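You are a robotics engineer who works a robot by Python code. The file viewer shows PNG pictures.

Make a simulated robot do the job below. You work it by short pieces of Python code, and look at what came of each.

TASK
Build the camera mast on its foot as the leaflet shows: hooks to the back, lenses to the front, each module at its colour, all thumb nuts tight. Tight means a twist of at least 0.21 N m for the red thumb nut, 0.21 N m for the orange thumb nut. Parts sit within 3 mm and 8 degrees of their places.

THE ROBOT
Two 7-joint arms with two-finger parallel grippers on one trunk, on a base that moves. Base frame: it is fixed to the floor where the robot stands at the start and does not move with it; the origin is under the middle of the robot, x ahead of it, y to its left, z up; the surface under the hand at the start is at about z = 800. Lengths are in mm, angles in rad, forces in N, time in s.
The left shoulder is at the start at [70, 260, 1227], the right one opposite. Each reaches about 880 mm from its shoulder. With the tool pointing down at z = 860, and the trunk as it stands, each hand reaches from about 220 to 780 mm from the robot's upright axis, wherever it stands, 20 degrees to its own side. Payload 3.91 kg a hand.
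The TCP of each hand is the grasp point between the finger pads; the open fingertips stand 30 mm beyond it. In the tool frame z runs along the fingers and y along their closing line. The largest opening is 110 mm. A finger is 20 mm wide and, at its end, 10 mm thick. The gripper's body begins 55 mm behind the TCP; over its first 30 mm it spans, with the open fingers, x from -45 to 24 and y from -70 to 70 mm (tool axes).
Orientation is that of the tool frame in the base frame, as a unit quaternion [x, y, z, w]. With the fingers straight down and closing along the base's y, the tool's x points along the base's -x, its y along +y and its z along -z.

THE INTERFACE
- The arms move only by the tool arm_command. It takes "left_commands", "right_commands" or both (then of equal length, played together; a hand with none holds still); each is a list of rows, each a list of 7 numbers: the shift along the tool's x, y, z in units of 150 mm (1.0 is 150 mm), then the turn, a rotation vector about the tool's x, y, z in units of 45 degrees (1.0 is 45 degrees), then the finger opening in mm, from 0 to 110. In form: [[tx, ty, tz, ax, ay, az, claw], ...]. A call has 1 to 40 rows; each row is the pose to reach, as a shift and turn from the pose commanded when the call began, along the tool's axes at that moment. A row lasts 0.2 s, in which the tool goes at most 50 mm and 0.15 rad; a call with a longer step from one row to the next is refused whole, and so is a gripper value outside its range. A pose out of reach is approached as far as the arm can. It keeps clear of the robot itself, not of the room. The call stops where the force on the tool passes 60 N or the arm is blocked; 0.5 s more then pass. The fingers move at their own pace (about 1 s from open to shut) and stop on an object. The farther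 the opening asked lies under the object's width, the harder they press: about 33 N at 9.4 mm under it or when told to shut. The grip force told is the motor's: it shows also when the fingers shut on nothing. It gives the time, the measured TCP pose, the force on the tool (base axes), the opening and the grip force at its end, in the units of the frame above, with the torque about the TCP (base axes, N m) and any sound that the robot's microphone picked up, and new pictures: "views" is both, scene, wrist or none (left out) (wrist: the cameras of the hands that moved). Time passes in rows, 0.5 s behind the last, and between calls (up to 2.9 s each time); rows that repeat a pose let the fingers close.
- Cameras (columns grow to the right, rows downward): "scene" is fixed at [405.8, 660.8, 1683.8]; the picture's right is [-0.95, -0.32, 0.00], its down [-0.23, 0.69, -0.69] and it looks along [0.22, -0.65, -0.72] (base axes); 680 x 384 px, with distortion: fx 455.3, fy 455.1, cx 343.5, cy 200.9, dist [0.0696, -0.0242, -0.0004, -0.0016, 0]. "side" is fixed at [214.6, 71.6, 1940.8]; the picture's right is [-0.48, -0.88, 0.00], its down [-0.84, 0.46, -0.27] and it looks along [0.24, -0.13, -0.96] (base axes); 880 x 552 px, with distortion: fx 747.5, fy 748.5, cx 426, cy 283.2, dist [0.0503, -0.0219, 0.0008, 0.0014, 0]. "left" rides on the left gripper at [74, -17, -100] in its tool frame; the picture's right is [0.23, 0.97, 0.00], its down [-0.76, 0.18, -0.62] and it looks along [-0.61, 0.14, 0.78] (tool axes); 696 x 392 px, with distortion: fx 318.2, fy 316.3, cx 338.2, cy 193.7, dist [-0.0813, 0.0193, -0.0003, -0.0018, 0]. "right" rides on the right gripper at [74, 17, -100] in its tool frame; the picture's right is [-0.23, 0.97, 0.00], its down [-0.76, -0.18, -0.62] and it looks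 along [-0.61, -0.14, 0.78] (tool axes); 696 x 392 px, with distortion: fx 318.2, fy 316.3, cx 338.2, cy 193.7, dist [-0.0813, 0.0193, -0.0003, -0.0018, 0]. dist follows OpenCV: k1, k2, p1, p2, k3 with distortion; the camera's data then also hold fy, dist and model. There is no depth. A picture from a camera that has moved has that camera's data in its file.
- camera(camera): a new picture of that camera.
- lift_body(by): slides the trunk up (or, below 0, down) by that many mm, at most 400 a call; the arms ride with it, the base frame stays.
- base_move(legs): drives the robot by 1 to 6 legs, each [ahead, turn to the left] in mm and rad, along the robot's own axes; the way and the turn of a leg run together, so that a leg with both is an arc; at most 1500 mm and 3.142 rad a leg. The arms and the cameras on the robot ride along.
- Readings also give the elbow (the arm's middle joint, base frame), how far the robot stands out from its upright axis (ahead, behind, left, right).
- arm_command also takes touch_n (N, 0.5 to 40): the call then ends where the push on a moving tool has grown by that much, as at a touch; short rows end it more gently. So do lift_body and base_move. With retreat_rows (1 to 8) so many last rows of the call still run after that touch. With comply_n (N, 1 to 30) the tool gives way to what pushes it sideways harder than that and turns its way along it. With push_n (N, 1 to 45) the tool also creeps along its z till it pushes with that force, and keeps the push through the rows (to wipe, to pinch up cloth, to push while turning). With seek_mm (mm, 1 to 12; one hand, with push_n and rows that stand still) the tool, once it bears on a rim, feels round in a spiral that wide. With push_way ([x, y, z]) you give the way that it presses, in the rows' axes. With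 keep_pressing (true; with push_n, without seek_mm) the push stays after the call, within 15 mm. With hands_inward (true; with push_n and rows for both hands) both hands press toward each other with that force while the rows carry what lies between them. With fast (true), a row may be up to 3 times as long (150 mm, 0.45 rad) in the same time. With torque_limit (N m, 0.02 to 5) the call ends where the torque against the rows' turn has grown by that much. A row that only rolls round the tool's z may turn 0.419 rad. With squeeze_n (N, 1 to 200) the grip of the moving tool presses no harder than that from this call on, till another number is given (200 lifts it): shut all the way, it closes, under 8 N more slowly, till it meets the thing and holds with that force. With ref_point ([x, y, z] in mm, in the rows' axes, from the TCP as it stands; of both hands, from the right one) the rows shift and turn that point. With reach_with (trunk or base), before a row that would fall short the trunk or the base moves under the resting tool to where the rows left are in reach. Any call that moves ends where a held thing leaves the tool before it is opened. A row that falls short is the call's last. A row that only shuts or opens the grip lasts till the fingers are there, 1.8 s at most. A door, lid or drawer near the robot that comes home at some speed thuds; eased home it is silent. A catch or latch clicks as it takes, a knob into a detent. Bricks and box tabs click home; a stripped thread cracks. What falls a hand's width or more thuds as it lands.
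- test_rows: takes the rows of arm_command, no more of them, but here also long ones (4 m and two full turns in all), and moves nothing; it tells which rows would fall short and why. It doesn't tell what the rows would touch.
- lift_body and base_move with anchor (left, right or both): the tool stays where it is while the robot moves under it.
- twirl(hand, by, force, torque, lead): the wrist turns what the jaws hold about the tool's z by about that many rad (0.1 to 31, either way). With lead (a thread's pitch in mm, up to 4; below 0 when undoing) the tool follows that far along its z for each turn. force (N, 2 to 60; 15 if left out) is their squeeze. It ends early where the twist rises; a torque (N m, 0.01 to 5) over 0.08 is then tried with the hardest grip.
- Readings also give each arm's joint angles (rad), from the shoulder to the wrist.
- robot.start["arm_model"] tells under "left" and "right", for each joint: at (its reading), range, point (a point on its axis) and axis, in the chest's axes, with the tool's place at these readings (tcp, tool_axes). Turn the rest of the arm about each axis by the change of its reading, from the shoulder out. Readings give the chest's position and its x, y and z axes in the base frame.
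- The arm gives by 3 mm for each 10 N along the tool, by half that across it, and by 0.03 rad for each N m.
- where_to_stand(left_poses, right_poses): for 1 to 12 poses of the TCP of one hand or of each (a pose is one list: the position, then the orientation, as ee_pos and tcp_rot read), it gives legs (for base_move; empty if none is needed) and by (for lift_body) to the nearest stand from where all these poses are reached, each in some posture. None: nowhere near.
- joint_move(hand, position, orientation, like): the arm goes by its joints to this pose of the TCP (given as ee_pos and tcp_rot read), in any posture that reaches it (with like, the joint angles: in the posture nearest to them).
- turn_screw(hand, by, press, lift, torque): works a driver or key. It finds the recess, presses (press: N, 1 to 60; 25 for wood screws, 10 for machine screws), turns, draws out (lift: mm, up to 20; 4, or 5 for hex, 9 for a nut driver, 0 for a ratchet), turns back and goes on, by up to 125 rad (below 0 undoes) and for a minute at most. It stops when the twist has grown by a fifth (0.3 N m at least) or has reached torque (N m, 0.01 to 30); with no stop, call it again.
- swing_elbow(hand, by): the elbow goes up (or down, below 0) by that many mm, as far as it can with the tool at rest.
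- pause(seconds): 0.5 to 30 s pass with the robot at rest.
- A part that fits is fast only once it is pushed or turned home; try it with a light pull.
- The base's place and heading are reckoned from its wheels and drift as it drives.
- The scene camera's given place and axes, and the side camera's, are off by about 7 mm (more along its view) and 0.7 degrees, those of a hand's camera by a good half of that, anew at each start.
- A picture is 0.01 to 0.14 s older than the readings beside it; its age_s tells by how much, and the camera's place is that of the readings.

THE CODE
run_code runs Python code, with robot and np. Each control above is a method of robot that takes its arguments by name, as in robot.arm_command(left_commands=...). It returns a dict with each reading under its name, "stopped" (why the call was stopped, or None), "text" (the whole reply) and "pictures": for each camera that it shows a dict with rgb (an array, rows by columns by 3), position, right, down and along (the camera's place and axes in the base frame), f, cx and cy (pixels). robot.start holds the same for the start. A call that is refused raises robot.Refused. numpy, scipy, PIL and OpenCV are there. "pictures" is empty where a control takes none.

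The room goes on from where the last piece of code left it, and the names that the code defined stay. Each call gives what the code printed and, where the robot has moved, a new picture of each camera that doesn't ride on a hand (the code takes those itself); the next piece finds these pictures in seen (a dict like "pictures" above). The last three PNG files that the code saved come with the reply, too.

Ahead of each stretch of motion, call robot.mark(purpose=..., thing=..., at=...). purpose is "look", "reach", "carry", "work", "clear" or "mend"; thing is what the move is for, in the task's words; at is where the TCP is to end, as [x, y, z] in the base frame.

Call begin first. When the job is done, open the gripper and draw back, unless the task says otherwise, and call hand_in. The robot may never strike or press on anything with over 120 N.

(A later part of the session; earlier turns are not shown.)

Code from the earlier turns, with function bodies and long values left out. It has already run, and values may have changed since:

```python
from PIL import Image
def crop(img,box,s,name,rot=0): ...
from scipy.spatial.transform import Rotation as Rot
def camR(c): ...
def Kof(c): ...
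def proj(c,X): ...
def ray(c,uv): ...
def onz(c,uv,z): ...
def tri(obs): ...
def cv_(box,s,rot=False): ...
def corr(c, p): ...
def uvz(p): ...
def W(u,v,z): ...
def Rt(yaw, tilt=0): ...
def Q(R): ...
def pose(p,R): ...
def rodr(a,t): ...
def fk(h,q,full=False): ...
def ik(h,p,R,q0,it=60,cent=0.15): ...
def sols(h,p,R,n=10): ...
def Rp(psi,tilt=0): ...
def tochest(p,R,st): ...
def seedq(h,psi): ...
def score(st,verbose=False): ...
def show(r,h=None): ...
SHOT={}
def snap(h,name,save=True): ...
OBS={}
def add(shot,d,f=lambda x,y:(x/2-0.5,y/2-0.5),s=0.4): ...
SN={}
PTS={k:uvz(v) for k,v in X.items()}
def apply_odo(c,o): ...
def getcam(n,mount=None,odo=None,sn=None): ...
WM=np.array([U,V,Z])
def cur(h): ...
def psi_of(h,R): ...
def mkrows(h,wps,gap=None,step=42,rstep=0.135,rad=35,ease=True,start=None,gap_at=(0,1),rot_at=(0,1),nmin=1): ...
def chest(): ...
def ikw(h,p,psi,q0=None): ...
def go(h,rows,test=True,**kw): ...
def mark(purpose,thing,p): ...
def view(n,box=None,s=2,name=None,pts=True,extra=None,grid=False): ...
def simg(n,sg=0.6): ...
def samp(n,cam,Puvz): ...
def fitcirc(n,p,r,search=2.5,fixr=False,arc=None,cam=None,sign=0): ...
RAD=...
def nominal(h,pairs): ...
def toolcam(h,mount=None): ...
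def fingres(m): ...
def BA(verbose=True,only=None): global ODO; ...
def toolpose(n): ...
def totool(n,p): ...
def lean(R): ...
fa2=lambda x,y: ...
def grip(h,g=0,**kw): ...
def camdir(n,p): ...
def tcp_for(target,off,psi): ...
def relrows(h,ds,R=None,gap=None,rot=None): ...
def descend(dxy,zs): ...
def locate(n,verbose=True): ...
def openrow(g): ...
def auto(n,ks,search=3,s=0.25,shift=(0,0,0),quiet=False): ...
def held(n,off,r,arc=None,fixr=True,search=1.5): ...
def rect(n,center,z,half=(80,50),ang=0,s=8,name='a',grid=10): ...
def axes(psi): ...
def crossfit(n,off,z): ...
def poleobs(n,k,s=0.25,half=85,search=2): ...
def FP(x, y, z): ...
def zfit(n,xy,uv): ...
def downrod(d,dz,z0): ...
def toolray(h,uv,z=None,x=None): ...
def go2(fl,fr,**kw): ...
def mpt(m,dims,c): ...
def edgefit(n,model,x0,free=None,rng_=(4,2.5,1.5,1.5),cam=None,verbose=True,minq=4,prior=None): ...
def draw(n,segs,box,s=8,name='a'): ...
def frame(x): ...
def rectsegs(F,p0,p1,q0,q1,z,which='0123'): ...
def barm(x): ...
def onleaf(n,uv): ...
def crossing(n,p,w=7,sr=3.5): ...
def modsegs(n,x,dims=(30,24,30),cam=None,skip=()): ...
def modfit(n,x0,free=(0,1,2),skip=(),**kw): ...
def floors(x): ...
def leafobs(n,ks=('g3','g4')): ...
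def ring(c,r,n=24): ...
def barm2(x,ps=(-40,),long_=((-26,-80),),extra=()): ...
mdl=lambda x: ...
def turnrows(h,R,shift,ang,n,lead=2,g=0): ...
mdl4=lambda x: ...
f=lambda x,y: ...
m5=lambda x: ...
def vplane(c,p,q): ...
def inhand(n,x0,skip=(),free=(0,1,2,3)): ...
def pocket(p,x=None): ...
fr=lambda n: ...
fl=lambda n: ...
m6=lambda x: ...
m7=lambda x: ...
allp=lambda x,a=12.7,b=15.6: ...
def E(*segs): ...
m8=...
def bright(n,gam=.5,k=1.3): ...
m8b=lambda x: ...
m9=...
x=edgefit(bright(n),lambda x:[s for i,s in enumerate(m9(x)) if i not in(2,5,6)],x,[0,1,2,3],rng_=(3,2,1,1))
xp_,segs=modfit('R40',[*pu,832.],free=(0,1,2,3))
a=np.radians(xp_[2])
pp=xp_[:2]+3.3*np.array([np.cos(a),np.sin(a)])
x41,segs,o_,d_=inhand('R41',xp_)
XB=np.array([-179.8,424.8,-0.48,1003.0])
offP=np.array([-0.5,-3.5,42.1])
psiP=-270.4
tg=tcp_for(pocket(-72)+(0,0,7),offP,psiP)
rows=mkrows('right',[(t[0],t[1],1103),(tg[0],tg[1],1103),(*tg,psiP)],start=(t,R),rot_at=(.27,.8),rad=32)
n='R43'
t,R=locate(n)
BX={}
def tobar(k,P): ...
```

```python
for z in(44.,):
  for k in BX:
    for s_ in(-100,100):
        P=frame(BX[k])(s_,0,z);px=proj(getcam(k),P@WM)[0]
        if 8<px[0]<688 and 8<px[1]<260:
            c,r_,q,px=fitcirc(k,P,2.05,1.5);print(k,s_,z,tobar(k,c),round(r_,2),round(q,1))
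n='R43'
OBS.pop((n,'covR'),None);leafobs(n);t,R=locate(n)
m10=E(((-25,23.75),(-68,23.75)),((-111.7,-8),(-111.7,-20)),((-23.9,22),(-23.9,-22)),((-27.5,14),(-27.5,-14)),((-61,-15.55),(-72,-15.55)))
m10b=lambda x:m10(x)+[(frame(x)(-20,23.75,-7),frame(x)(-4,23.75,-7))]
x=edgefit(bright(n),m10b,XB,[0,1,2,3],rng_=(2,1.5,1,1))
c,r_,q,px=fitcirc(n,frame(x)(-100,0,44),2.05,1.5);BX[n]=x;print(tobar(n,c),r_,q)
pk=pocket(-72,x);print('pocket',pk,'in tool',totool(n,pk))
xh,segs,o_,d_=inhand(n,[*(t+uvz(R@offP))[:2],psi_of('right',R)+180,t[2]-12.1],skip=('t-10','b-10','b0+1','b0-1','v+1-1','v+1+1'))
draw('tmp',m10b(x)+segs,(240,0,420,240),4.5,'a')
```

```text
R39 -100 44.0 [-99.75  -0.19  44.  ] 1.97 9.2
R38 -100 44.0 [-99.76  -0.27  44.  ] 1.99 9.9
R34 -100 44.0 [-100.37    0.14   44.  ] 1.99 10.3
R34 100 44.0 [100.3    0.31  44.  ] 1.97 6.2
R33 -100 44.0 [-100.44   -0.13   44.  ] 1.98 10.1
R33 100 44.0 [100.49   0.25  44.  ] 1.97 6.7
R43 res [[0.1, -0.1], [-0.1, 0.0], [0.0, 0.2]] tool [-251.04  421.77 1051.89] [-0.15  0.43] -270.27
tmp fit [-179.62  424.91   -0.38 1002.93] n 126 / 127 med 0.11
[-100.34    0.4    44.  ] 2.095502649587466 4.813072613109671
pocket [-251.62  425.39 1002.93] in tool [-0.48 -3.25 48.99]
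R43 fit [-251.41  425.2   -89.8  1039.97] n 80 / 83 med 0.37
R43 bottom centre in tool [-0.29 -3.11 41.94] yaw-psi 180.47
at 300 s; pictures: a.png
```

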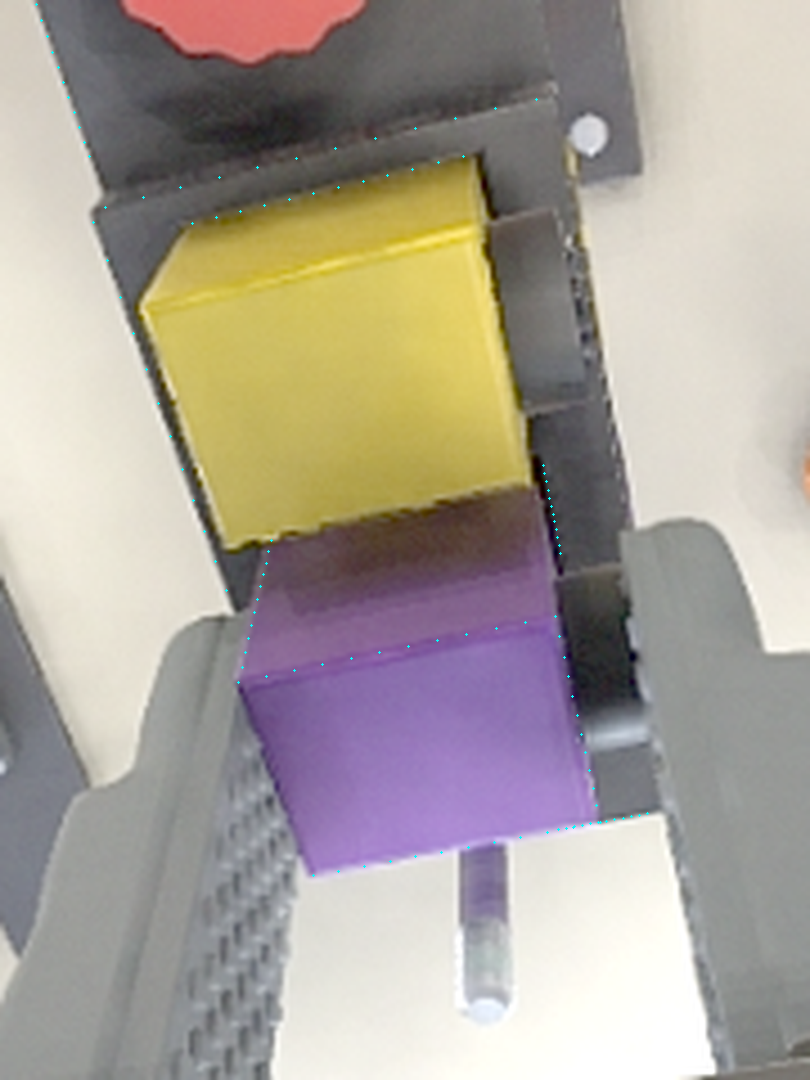

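```python
print(t+uvz(R@np.array([-0.5,-3.3,42.])),pk)
mark('carry','purple module',(-251.1,421.8,1038.5))
rows=relrows('right',[(0,0,z) for z in(-2.5,-5,-7.5,-10,-12.5,-15,-17)],R)
r=go('right',rows,touch_n=9)
snap('right','R44',False);n='R44'
auto(n,['scrFL','or1']);leafobs(n);t,R=locate(n)
x=edgefit(bright(n),lambda x:[s for i,s in enumerate(m10b(x)) if i not in(4,)],x,[0,1,2,3],rng_=(3,2,1,1))
pk=pocket(-72,x);print('pocket',pk,'in tool',totool(n,pk))
draw('tmp',m10b(x),(240,0,420,260),4.2,'a')
```

```text
[-251.63  425.39 1009.92] [-251.62  425.39 1002.93]
t=301.9 stopped=stopped in row 7 (right hand): the force on the tool changed by as much as was asked; the commanded pose now lies on the row's line, as far along as the tool got
 right: uvz=[-251.21  420.3  1039.4 ] psi=89.58 lean=[-0.07  0.32] F=[-1.09  2.58  0.1 ] tq=[-0.07, -0.05, -0.02] gap=35.8 gf=33.3 q=[1.887, -0.213, -1.857, 1.855, -1.147, 0.192, 1.768]
 extra={"right joints allow a turn about the tool's z of": [1.222, -3.665], 'stopped in row 7 (right hand)': "the force on the tool changed by as much as was asked; the commanded pose now lies on the row's line, as far along as the tool got"}
["right joints allow a turn about the tool's z of: [1.222, -3.665]", "stopped in row 7 (right hand): the force on the tool changed by as much as was asked; the commanded pose now lies on the row's line, as far along as the tool got"]
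R44 scrFL d [-0.49  1.42] r 3.90 q 9.6 [742.43  65.47] 
R44 or1 d [-0.06  1.5 ] r 3.07 q 7.6 [869.74 223.01] 
R44 res [[0.1, -0.1], [-0.0, 0.1], [-0.2, 0.1]] tool [-251.45  421.43 1039.48] [-0.06  0.34] -270.23
tmp fit [-179.83  425.39   -0.43 1003.1 ] n 128 / 128 med 0.16
pocket [-251.83  425.92 1003.1 ] in tool [-0.36 -4.28 36.41]
at 302 s; pictures: scene, side, a.png
```

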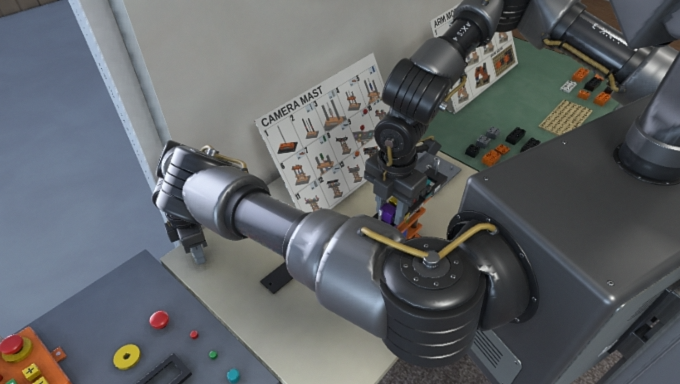

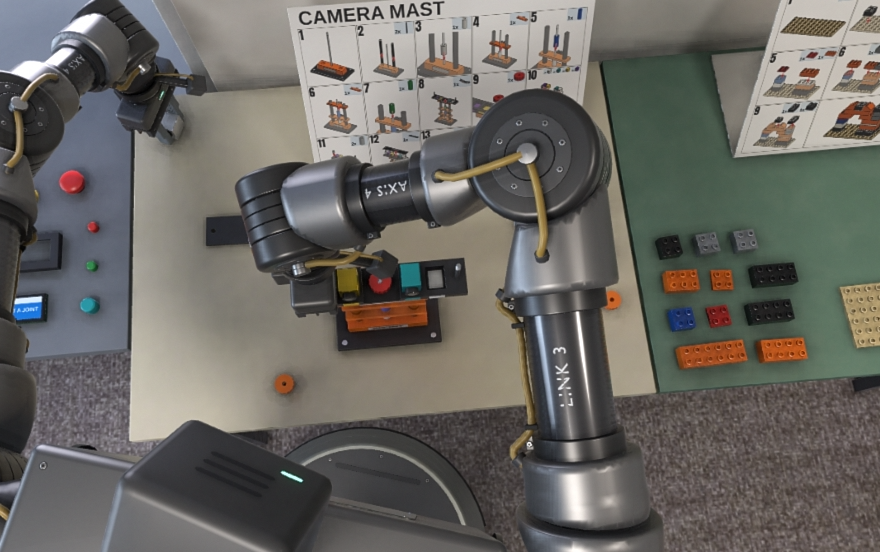

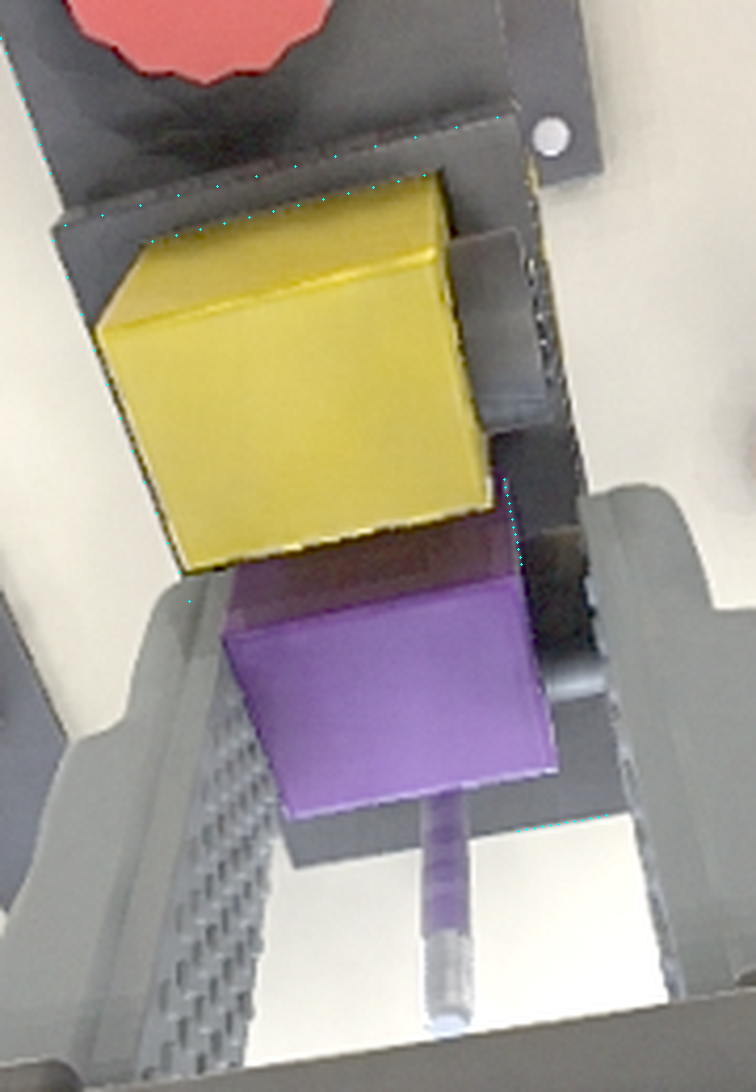

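```python
t44,R44=t.copy(),R.copy()
tl,Rl=toolpose('L39')
x39,segs,offW,dW=inhand('L39',[*(tl+uvz(Rl@np.array([-.3,-3.4,41.2])))[:2],psi_of('left',Rl)-180,tl[2]-11.2],skip=('t-10','b-10','v-1+1','v-1-1'));draw('L39',segs,(270,100,400,220),7,'a')
for k in('grey1','grey2','peg','rack1','g3','g4','or1','or2','covL','covR'): print(k,PTS[k],RAD.get(k))
Image.fromarray(SHOT['S4']['rgb']).crop((495,165,635,285)).resize((1120,960),Image.LANCZOS).save('b.png')
```

```text
L39 fit [-504.83  781.29 -111.73  832.62] n 107 / 107 med 0.28
L39 bottom centre in tool [-0.66 -3.28 41.13] yaw-psi -179.92
grey1 [102.3  537.64 834.27] 3.5
grey2 [144.28 540.57 834.35] 3.5
peg [ 61.03 546.75 818.35] None
rack1 [ 77.22 596.9  830.58] 8.7
g3 [-183.27  653.    812.63] None
g4 [-102.37  652.4   812.  ] None
or1 [-342.4   336.94  815.43] 3
or2 [167.76 416.28 815.48] 3
covL [-444.81  595.06  806.08] 3.6
covR [-245.24  588.19  806.13] 3.3
at 302 s; pictures: a.png, b.png
```

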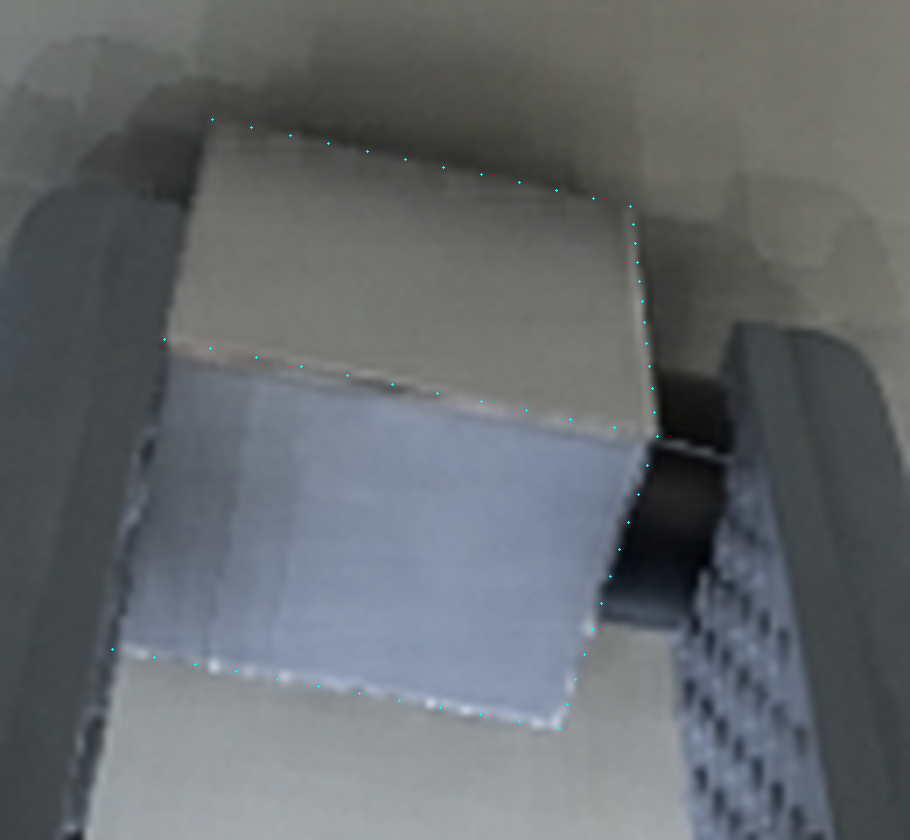

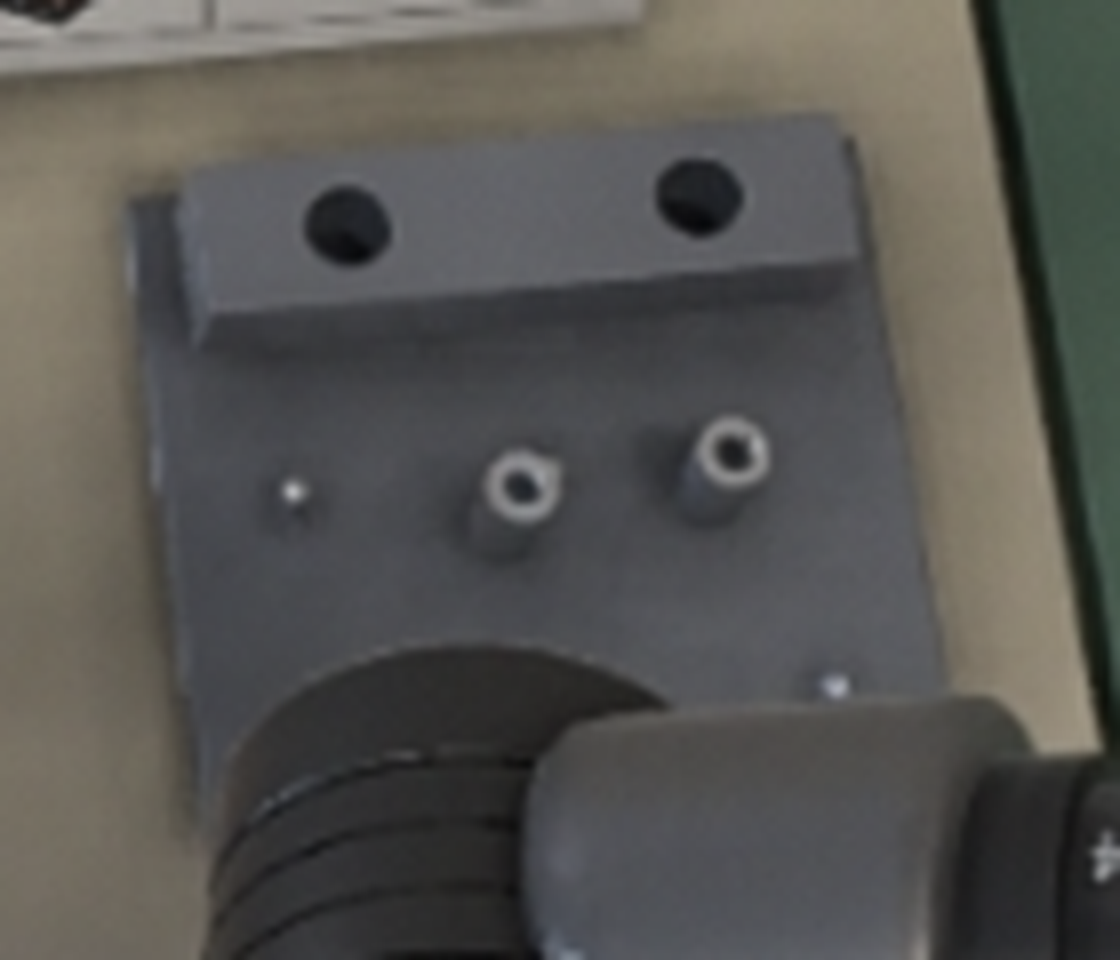

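```python
offW=np.array([-0.55,-3.35,41.2]);psiW=89.55
tgl=tcp_for(pocket(72)+(0,0,8),offW,psiW);print(tgl)
mark('clear','purple module',(t44[0],t44[1],1090))
r=grip('right',46)
g1=PTS['grey1']
# the left pose estimate: module's true place minus in-hand offset
tl0=tl.copy();tl0[2]=831-30+41.2
mark('carry','white module',tgl)
fl=lambda n:mkrows('left',[(tl0[0],tl0[1],965),(-215,517,1093),(tgl[0],tgl[1],1093),(*tgl,psiW)],start=(tl0,Rl),rot_at=(.25,.75),rad=38,nmin=n)
fr=lambda n:mkrows('right',[(t44[0],t44[1],1105),(g1[0],g1[1],1085),(g1[0],g1[1],880,-270)],gap=(46,34),gap_at=(.2,.6),start=(t44,R44),rad=25,nmin=n)
print(len(fl(1)),len(fr(1)))
r=go2(fl,fr)
if r:
    snap('right','R45',False);snap('left','L40',False)
    view('L40',None,2,'a');view('R45',None,2,'b')
```

```text
[-107.28  420.84 1052.2 ]
t=302.7 stopped=None
 right: uvz=[-252.83  419.99 1039.9 ] psi=89.58 lean=[ 0.25 -0.03] F=[0.54 0.25 0.5 ] tq=[-0.01, 0.0, 0.03] gap=45.8 gf=0.1 q=[1.887, -0.22, -1.857, 1.845, -1.15, 0.204, 1.765]
 extra={'left_mean force': [-0.12, -0.01, -0.09], 'right_mean force': [0.34, -0.03, 0.36], "right joints allow a turn about the tool's z of": [1.222, -3.665]}
["right joints allow a turn about the tool's z of: [1.222, -3.665]"]
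20 18
t=307.2 stopped=None
 left: uvz=[-104.81  420.79 1052.3 ] psi=89.74 lean=[-0.16 -0.03] F=[ 0.22 -0.23 -0.2 ] tq=[0.0, 0.03, 0.02] gap=35.8 gf=33.5 q=[1.878, -0.197, -1.843, 1.686, -1.208, 0.264, -0.949]
 right: uvz=[102.22 533.64 880.3 ] psi=89.83 lean=[-0.12 -0.19] F=[-0.13  0.05 -0.5 ] tq=[-0.01, -0.01, -0.01] gap=33.8 gf=0.1 q=[1.58, 0.344, -2.189, 1.3, -0.977, 0.166, 0.7]
 extra={"left joints allow a turn about the tool's z of": [2.269, -4.014], "right joints allow a turn about the tool's z of": [2.618, -3.84]}
at 307 s; pictures: scene, side, a.png, b.png
```

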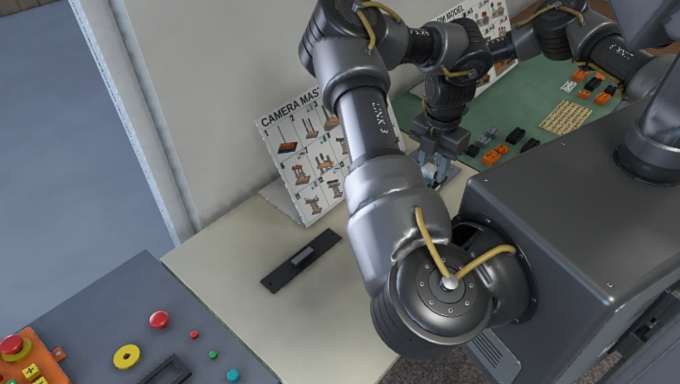

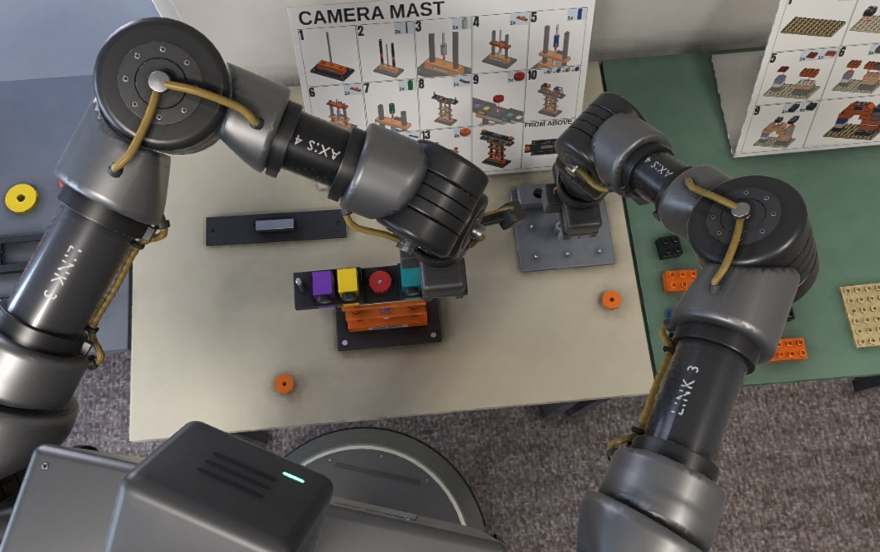

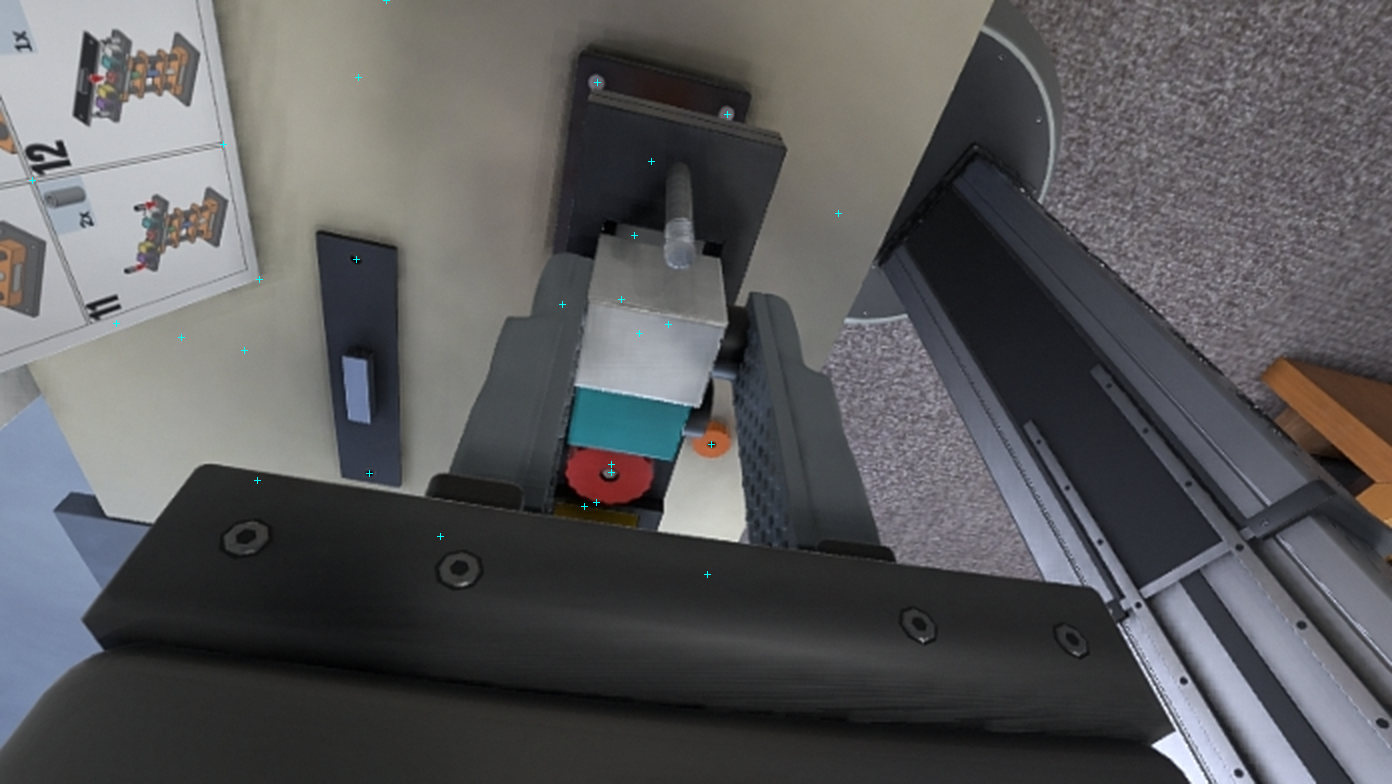

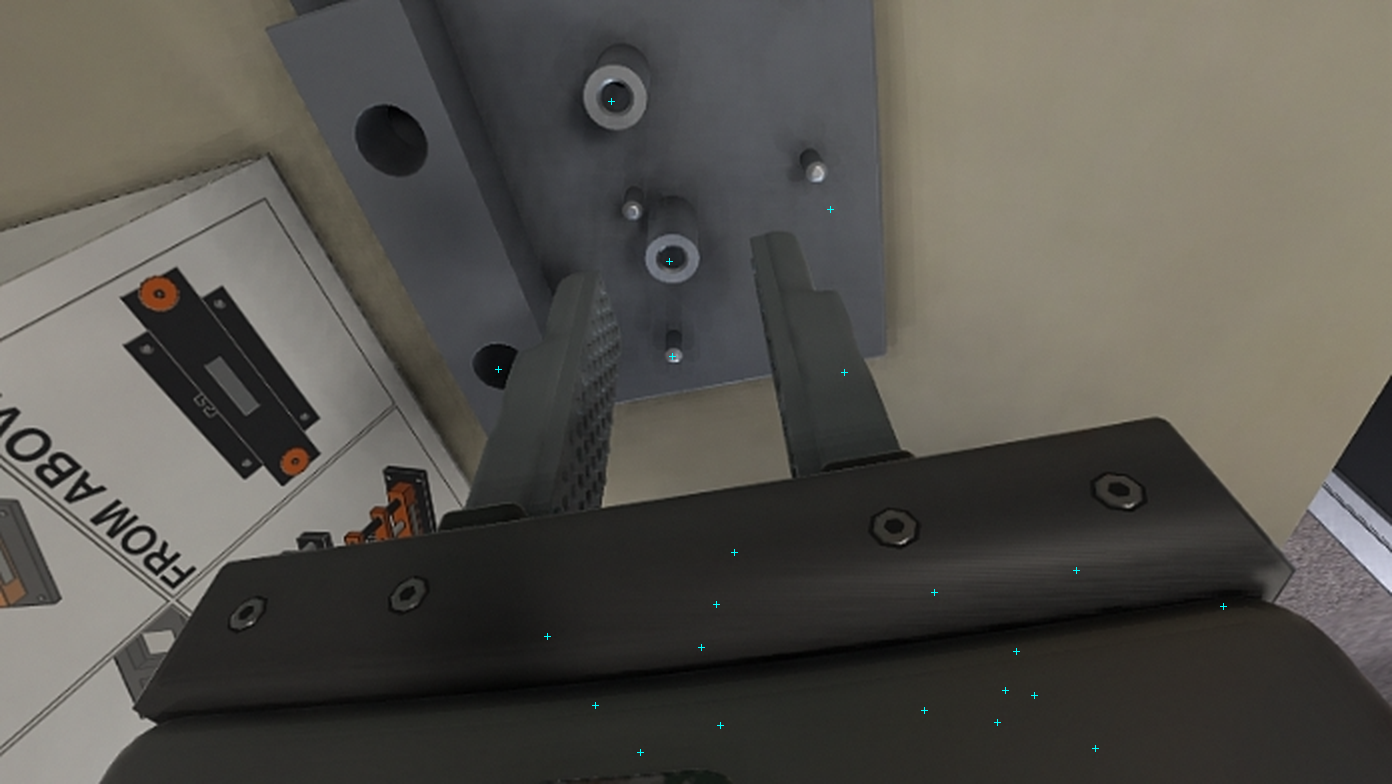

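```python
n='L40'
auto(n,['scrBR','scrFR','or1']);leafobs(n);tl,Rl=locate(n)
draw(bright(n,.5,1.3),allp(XB),(260,10,420,270),4,'b')
m11=E(((111.6,-22),(111.6,22)),((108,23.75),(76,23.75)),((108,-23.75),(66,-23.75)),((84.5,14.5),(84.5,10)),((84.5,-14.5),(84.5,-10)),((84,15.55),(81,15.55)),((84,-15.55),(81,-15.55)),((20,-23.75),(26,-23.75)))
m11=lambda x,m=m11:m(x)[:7]
x=edgefit('tmp',m11,XB,[0,1,2,3],rng_=(2,1.5,1,1));BX[n]=x
c,r_,q,px=fitcirc(n,frame(x)(100,0,44),2.0,1.5);print(tobar(n,c),r_,q)
c,r_,q,px=fitcirc(n,frame(x)(0,0,7.3),3.0,1.5);print(tobar(n,c),r_,q)
pk=pocket(72,x);print('pocket',pk,'in tool',totool(n,pk))
xh,segs,o_,d_=inhand(n,[*(tl+uvz(Rl@offW))[:2],psi_of('left',Rl)-180,tl[2]-11.2],skip=('t-10','b-10','v-1+1','v-1-1'))
draw('tmp',m11(x)+segs,(270,30,410,210),6,'a')
n='R45'
for k in('grey1','grey2'):
    print(k,fitcirc(n,PTS[k],7,2.5),fitcirc(n,PTS[k],3.6,2.5))
print(toolpose(n)[0])
```

```text
L40 scrBR d [-0.12  0.72] r 3.78 q 8.1 [596.4   82.41] 
L40 scrFR d [0.41 0.23] r 3.63 q 8.0 [726.99 113.36] 
L40 or1 d [-0.35 -0.35] r 2.92 q 8.0 [711.96 444.63] 
L40 res [[0.4, -0.1], [-0.1, 0.2], [-0.1, -0.2], [-0.3, 0.2]] tool [-106.64  421.77 1052.96] [-0.19 -0.06] 89.76
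tmp fit [-178.97  424.46   -0.14 1003.39] n 93 / 103 med 0.12
[99.49  0.88 44.  ] 2.1788552493193913 4.145623189235778
[-1.09  0.01  7.3 ] 1.9571705680753044 7.534413278551451
pocket [-106.97  424.28 1003.39] in tool [-0.18 -2.57 49.57]
L40 fit [-107.76  425.08  -89.88 1041.13] n 104 / 107 med 0.31
L40 bottom centre in tool [-1.   -3.35 41.83] yaw-psi -179.64
grey1 (array([102.78, 536.77, 834.27]), np.float64(6.9761029870871), np.float64(7.556552697527244), array([335.61, 129.07])) (array([103.14, 536.49, 834.27]), np.float64(3.519580228438212), np.float64(7.133034698346218), array([335.97, 128.35]))
grey2 (array([144.71, 539.65, 834.35]), np.float64(6.990045105195434), np.float64(8.136692600740712), array([307.06,  48.64])) (array([144.64, 539.16, 834.35]), np.float64(3.5958231322588414), np.float64(7.955415717359934), array([308.17,  48.52]))
[102.54 534.24 880.6 ]
at 307 s; pictures: b.png, a.png
```

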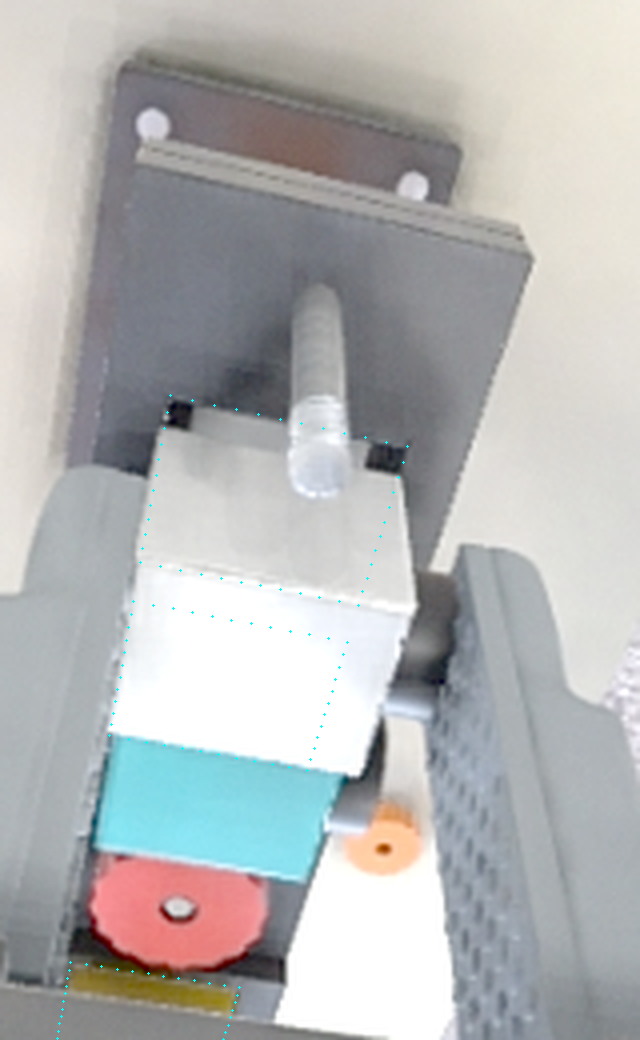

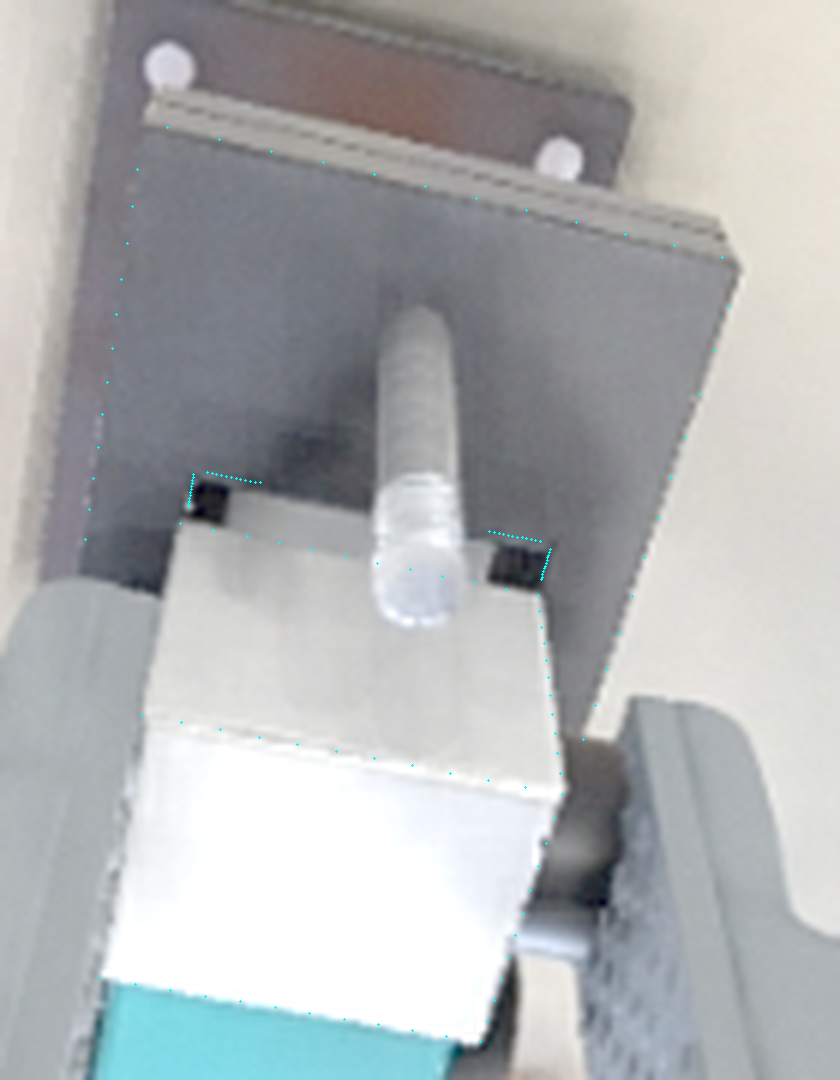

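```python
n='L40';cam=getcam(n)
box=(292,102,372,136);s=17
g=np.clip((SHOT[n]['rgb']/255.)**.6*1.2,0,1)
Image.fromarray((g*255).astype('uint8')).crop(box).resize((80*s,34*s),Image.BICUBIC).save('a.png')
for zr in(1003.0,1003.4):
    m=lambda y:[(np.array([y[0]+12.45,y[1]+14.7,zr]),np.array([y[0]+12.45,y[1]+6,zr])),(np.array([y[0]+12.45,y[1]-10,zr]),np.array([y[0]+12.45,y[1]-14.7,zr])),(np.array([y[0]+11.7,y[1]+y[2],zr]),np.array([y[0]+9,y[1]+y[2],zr])),(np.array([y[0]+11.7,y[1]-y[2],zr]),np.array([y[0]+9,y[1]-y[2],zr]))]
    y=edgefit(bright(n),m,[-107.4,424.3,15.4],rng_=(1.5,1,1))
for zz in(41.2,41.8):
    xh,segs,o_,d_=inhand(n,[*(tl+uvz(Rl@offW))[:2],psi_of('left',Rl)-180,tl[2]-zz+30],free=(0,1,2),skip=('t-10','b-10','v-1+1','v-1-1'))
```

```text
tmp fit [-108.    424.04   15.49] n 15 / 15 med 0.14
tmp fit [-107.81  424.08   15.44] n 15 / 15 med 0.14
L40 fit [-107.3   425.23  -89.89 1041.76] n 104 / 107 med 0.33
L40 bottom centre in tool [-0.54 -3.5  41.2 ] yaw-psi -179.65
L40 fit [-107.73  425.08  -89.79 1041.16] n 104 / 107 med 0.31
L40 bottom centre in tool [-0.97 -3.35 41.8 ] yaw-psi -179.54
at 307 s; pictures: a.png
```

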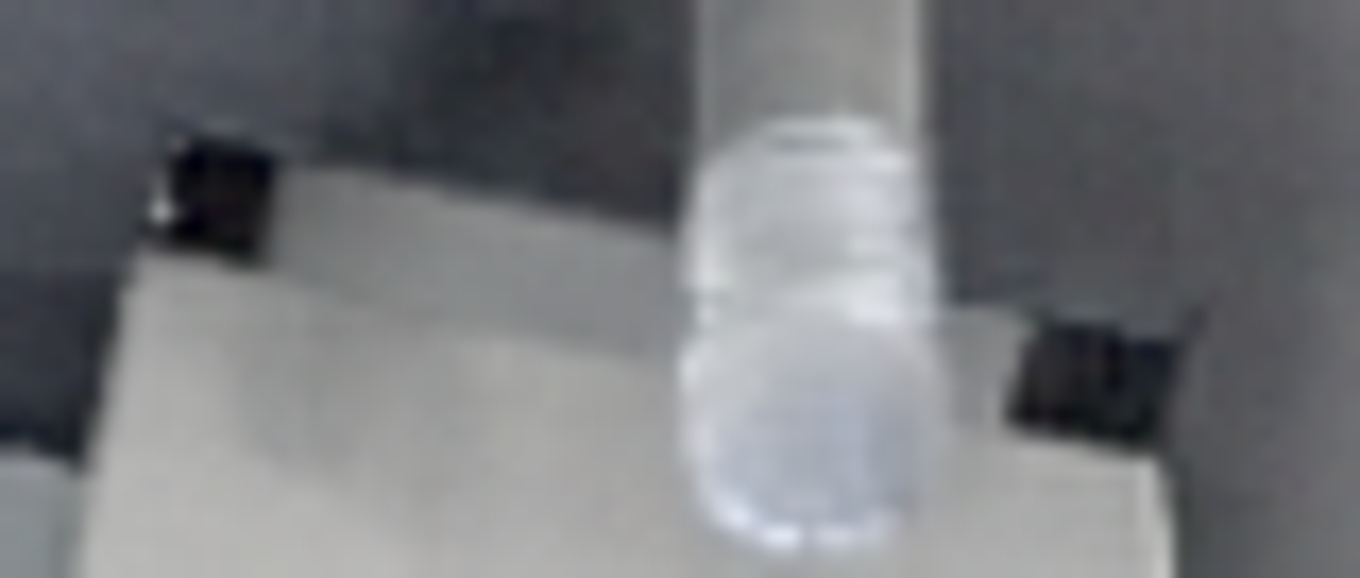

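```python
mark('carry','white module',(-106.8,420.8,1038.5))
rows=relrows('left',[(-0.2,-0.9,z) for z in(-1.5,-4,-6.5,-9,-11.5,-14,-16.5,-18.5)],Rl,rot=(0,0,-.35))
r=go('left',rows,touch_n=9)
snap('left','L41',False);n='L41'
auto(n,['scrBR','scrFR']);leafobs(n);tl,Rl=locate(n)
x=edgefit(bright(n),lambda x:m11(x)[:3],BX['L40'],[0,1,2,3],rng_=(3,2,1,1))
pk=pocket(72,x);print('pocket',pk,'in tool',totool(n,pk))
draw('tmp',m11(x),(270,30,410,230),5.5,'a')
```

```text
t=309.1 stopped=None
 left: uvz=[-108.18  418.78 1038.3 ] psi=89.48 lean=[-0.13  0.22] F=[-0.84  1.81  8.2 ] tq=[-0.05, -0.12, -0.01] gap=35.8 gf=32.5 q=[1.852, -0.206, -1.862, 1.682, -1.197, 0.236, -0.955]
 extra={"left joints allow a turn about the tool's z of": [2.094, -4.014]}
["left joints allow a turn about the tool's z of: [2.094, -4.014]"]
L41 scrBR d [-1.39  0.19] r 3.91 q 9.4 [593.49  89.34] 
L41 scrFR d [-1.38  0.1 ] r 3.91 q 9.0 [728.16 121.2 ] 
L41 res [[0.1, -0.0], [-0.0, -0.0], [-0.2, 0.1]] tool [-107.06  420.04 1038.96] [-0.1   0.28] 89.4
tmp fit [-177.53  425.15   -0.17 1007.24] n 95 / 99 med 0.14
pocket [-105.53  424.94 1007.24] in tool [ 1.53 -4.76 31.74]
at 309 s; pictures: scene, side, a.png
```

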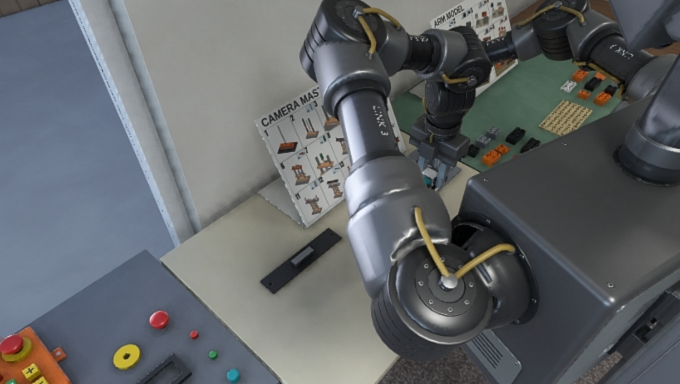

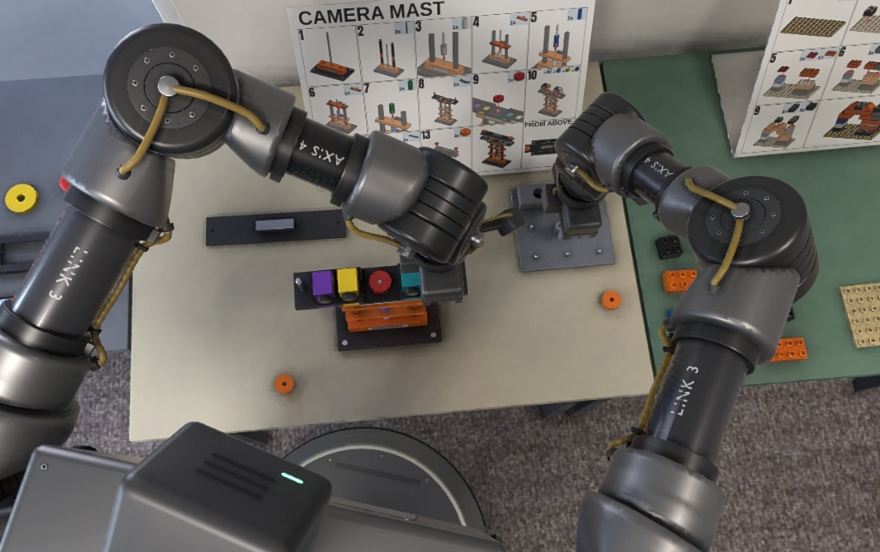

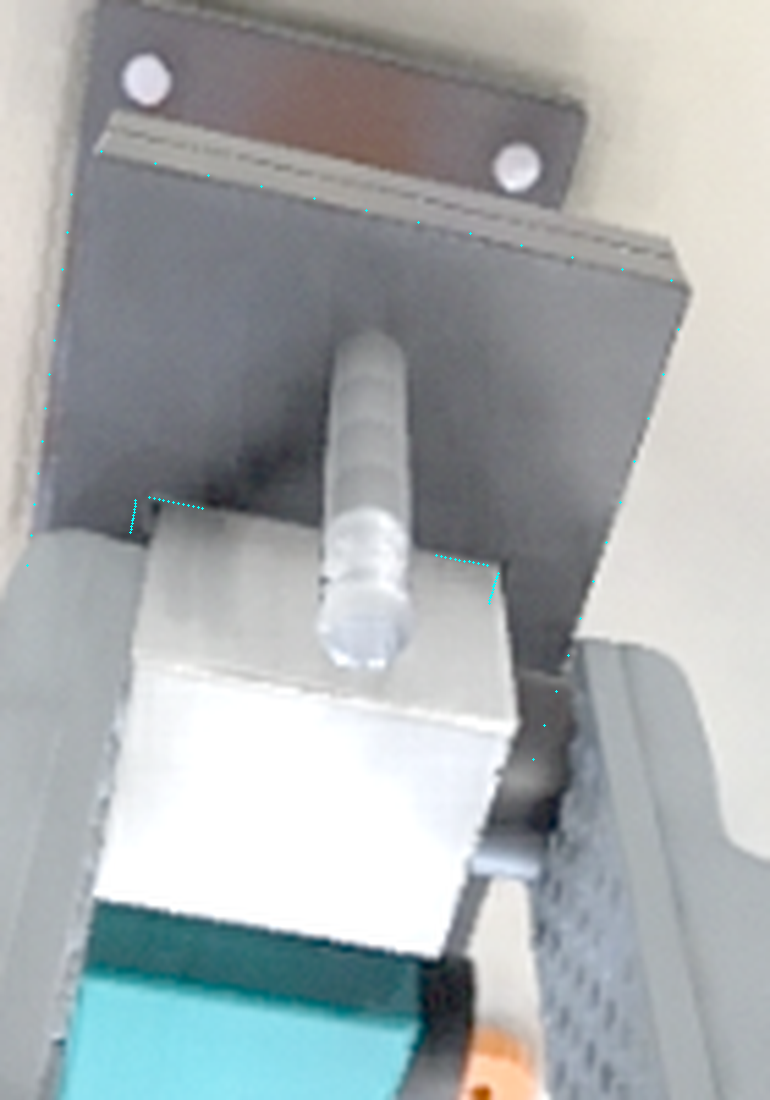

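```python
def covm(x,keys):
    # x: u,v,yaw,zplate,handle half len,half wid,height, plate half len, half wid
    F=frame(x);a,b,h,A,B=x[4:9]
    d={'h0':(F(-a,-b,h),F(a,-b,h)),'h1':(F(a,-b,h),F(a,b,h)),'h2':(F(a,b,h),F(-a,b,h)),'h3':(F(-a,b,h),F(-a,-b,h)),
       'p0':(F(-A,-B,0),F(A,-B,0)),'p1':(F(A,-B,0),F(A,B,0)),'p2':(F(A,B,0),F(-A,B,0)),'p3':(F(-A,B,0),F(-A,-B,0))}
    return [d[k] for k in keys]
def tri(obs):
    A=[];b=[]
    for n,p in obs:
        c=getcam(n);d=ray(c,np.array([p],float))[0];d/=np.linalg.norm(d);M=np.eye(3)-np.outer(d,d);A.append(M);b.append(M@c['position'])
    X=np.linalg.lstsq(np.vstack(A),np.concatenate(b),rcond=None)[0]
    return uvz(X),[np.round(proj(getcam(n),X)[0]-p,1).tolist() for n,p in obs]
vis=[]
for k in SHOT:
    if SHOT[k]['hand'] in('left','right') and k!='tmp':
        c=getcam(k);w=np.array([-345,591.6,820])@WM;d=w-c['position']
        if d@c['along']/np.linalg.norm(d)>.6:
            p=proj(c,w)[0]
            if 20<p[0]<676 and 10<p[1]<240: vis.append(k);print(k,p,np.linalg.norm(d).round(),uvz(c['position']),k in SN)
ims=[]
for k in('R43','L40','L26','L25'):
    if k in vis:
        p=proj(getcam(k),np.array([-345,591.6,820])@WM)[0].astype(int);ims.append(np.array(Image.fromarray(SHOT[k]['rgb']).crop((p[0]-45,p[1]-45,p[0]+45,p[1]+45)).resize((630,630),Image.LANCZOS)));print(k,p-45)
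Image.fromarray(np.hstack(ims[:2])).save('a.png')
```

```text
L1 [384.59 127.3 ] 685.0 [-268.7   273.89 1421.99] True
L0 [306.96 202.98] 712.0 [-126.02  177.67 1356.98] True
R0 [545.24 117.15] 749.0 [ 108.4   405.3  1386.49] True
L20 [183.69 155.57] 438.0 [ -99.32  448.53 1153.47] True
L21 [149.32 203.11] 373.0 [ -98.36  448.53 1060.56] True
L34 [417.5  210.12] 446.0 [-159.02  343.48 1140.51] True
L35 [422.21 208.46] 445.0 [-160.25  342.76 1138.91] False
R43 [225.17 154.09] 419.0 [-176.34  404.67 1154.64] True
R44 [221.55 159.66] 409.0 [-176.9   404.53 1142.37] True
L40 [177.24 196.3 ] 488.0 [ -24.97  437.95 1154.29] True
L41 [174.36 203.24] 479.0 [ -25.46  435.12 1140.51] True
R43 [180 109]
L40 [132 151]
at 309 s; pictures: a.png
```

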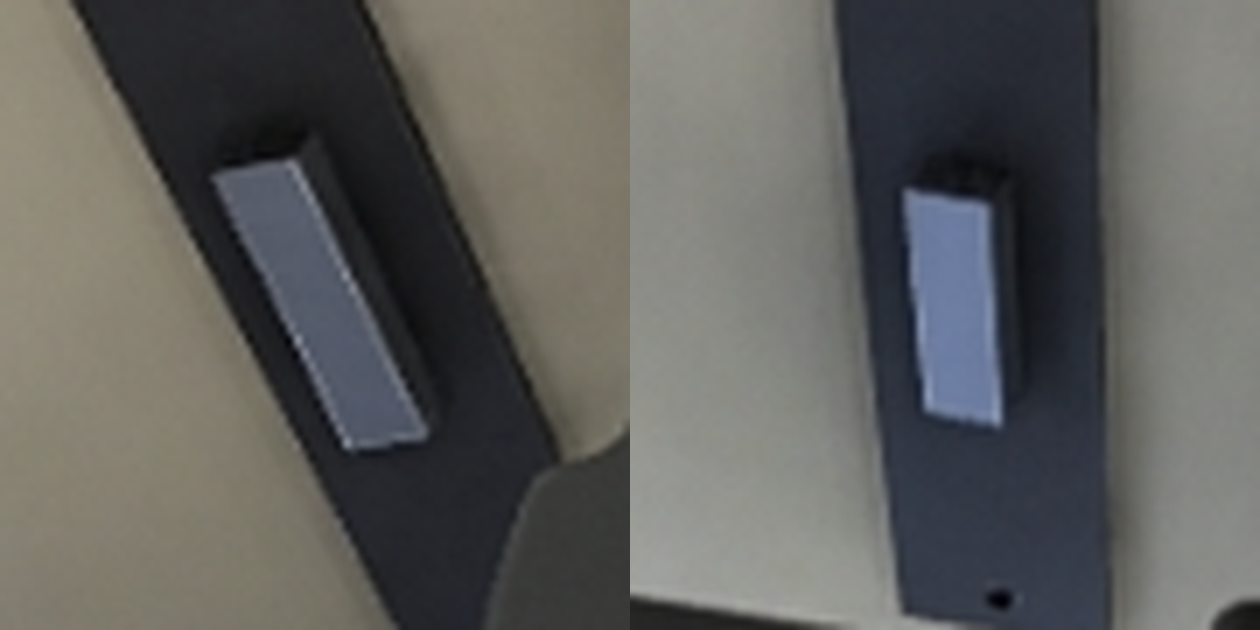

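```python
x0=[-345,591.6,-1.97,805.5,30,8,16,114,24]
xc=edgefit('L40',lambda x:covm(x,['p0','p1','p2','p3']),x0,[0,1,2,7,8],rng_=(4,2,1,1))
xc=edgefit('L40',lambda x:covm(x,['h0','h1','h2','h3']),xc,[4,5,6],rng_=(4,2,1,1))
xc2=edgefit('R43',lambda x:covm(x,['p1','h0','h1','h2','h3'])+[(frame(x)(110,x[8],0),frame(x)(-80,x[8],0)),(frame(x)(110,-x[8],0),frame(x)(-20,-x[8],0))],xc,[0,1,2,4,5,6,8],rng_=(3,2,1,1))
draw('R43',covm(xc2,['p0','p1','p2','h0','h1','h2','h3']),(160,45,290,215),6,'a')
for psi in(-2,178,88,268):
    poses=[]
    for p,ps in(((-345,591.6,838),psi),((-179.6,424.6,1100),psi+1.6),((-179.6,424.6,1065),psi+1.6)):
        poses.append([*map(float,np.array(p)@WM),*map(float,Rot.from_matrix(Rp(ps)).as_quat())])
    print(psi,robot.where_to_stand(left_poses=poses)['text'][:200])
```

```text
L40 fit [-347.3   590.64   -1.78  805.5    30.      8.     16.    117.04   24.53] n 126 / 126 med 0.17
L40 fit [-347.3   590.64   -1.78  805.5    34.37    7.93   14.45  117.04   24.53] n 28 / 32 med 0.18
R43 fit [-349.29  590.62   -1.88  805.5    35.03    8.21   13.99  117.04   24.82] n 160 / 165 med 0.06
-2 legs: []
by: 0.0
178 legs: []
by: 0.0
88 legs: []
by: 0.0
268 legs: []
by: 0.0
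at 309 s; pictures: scene, side, a.png
```

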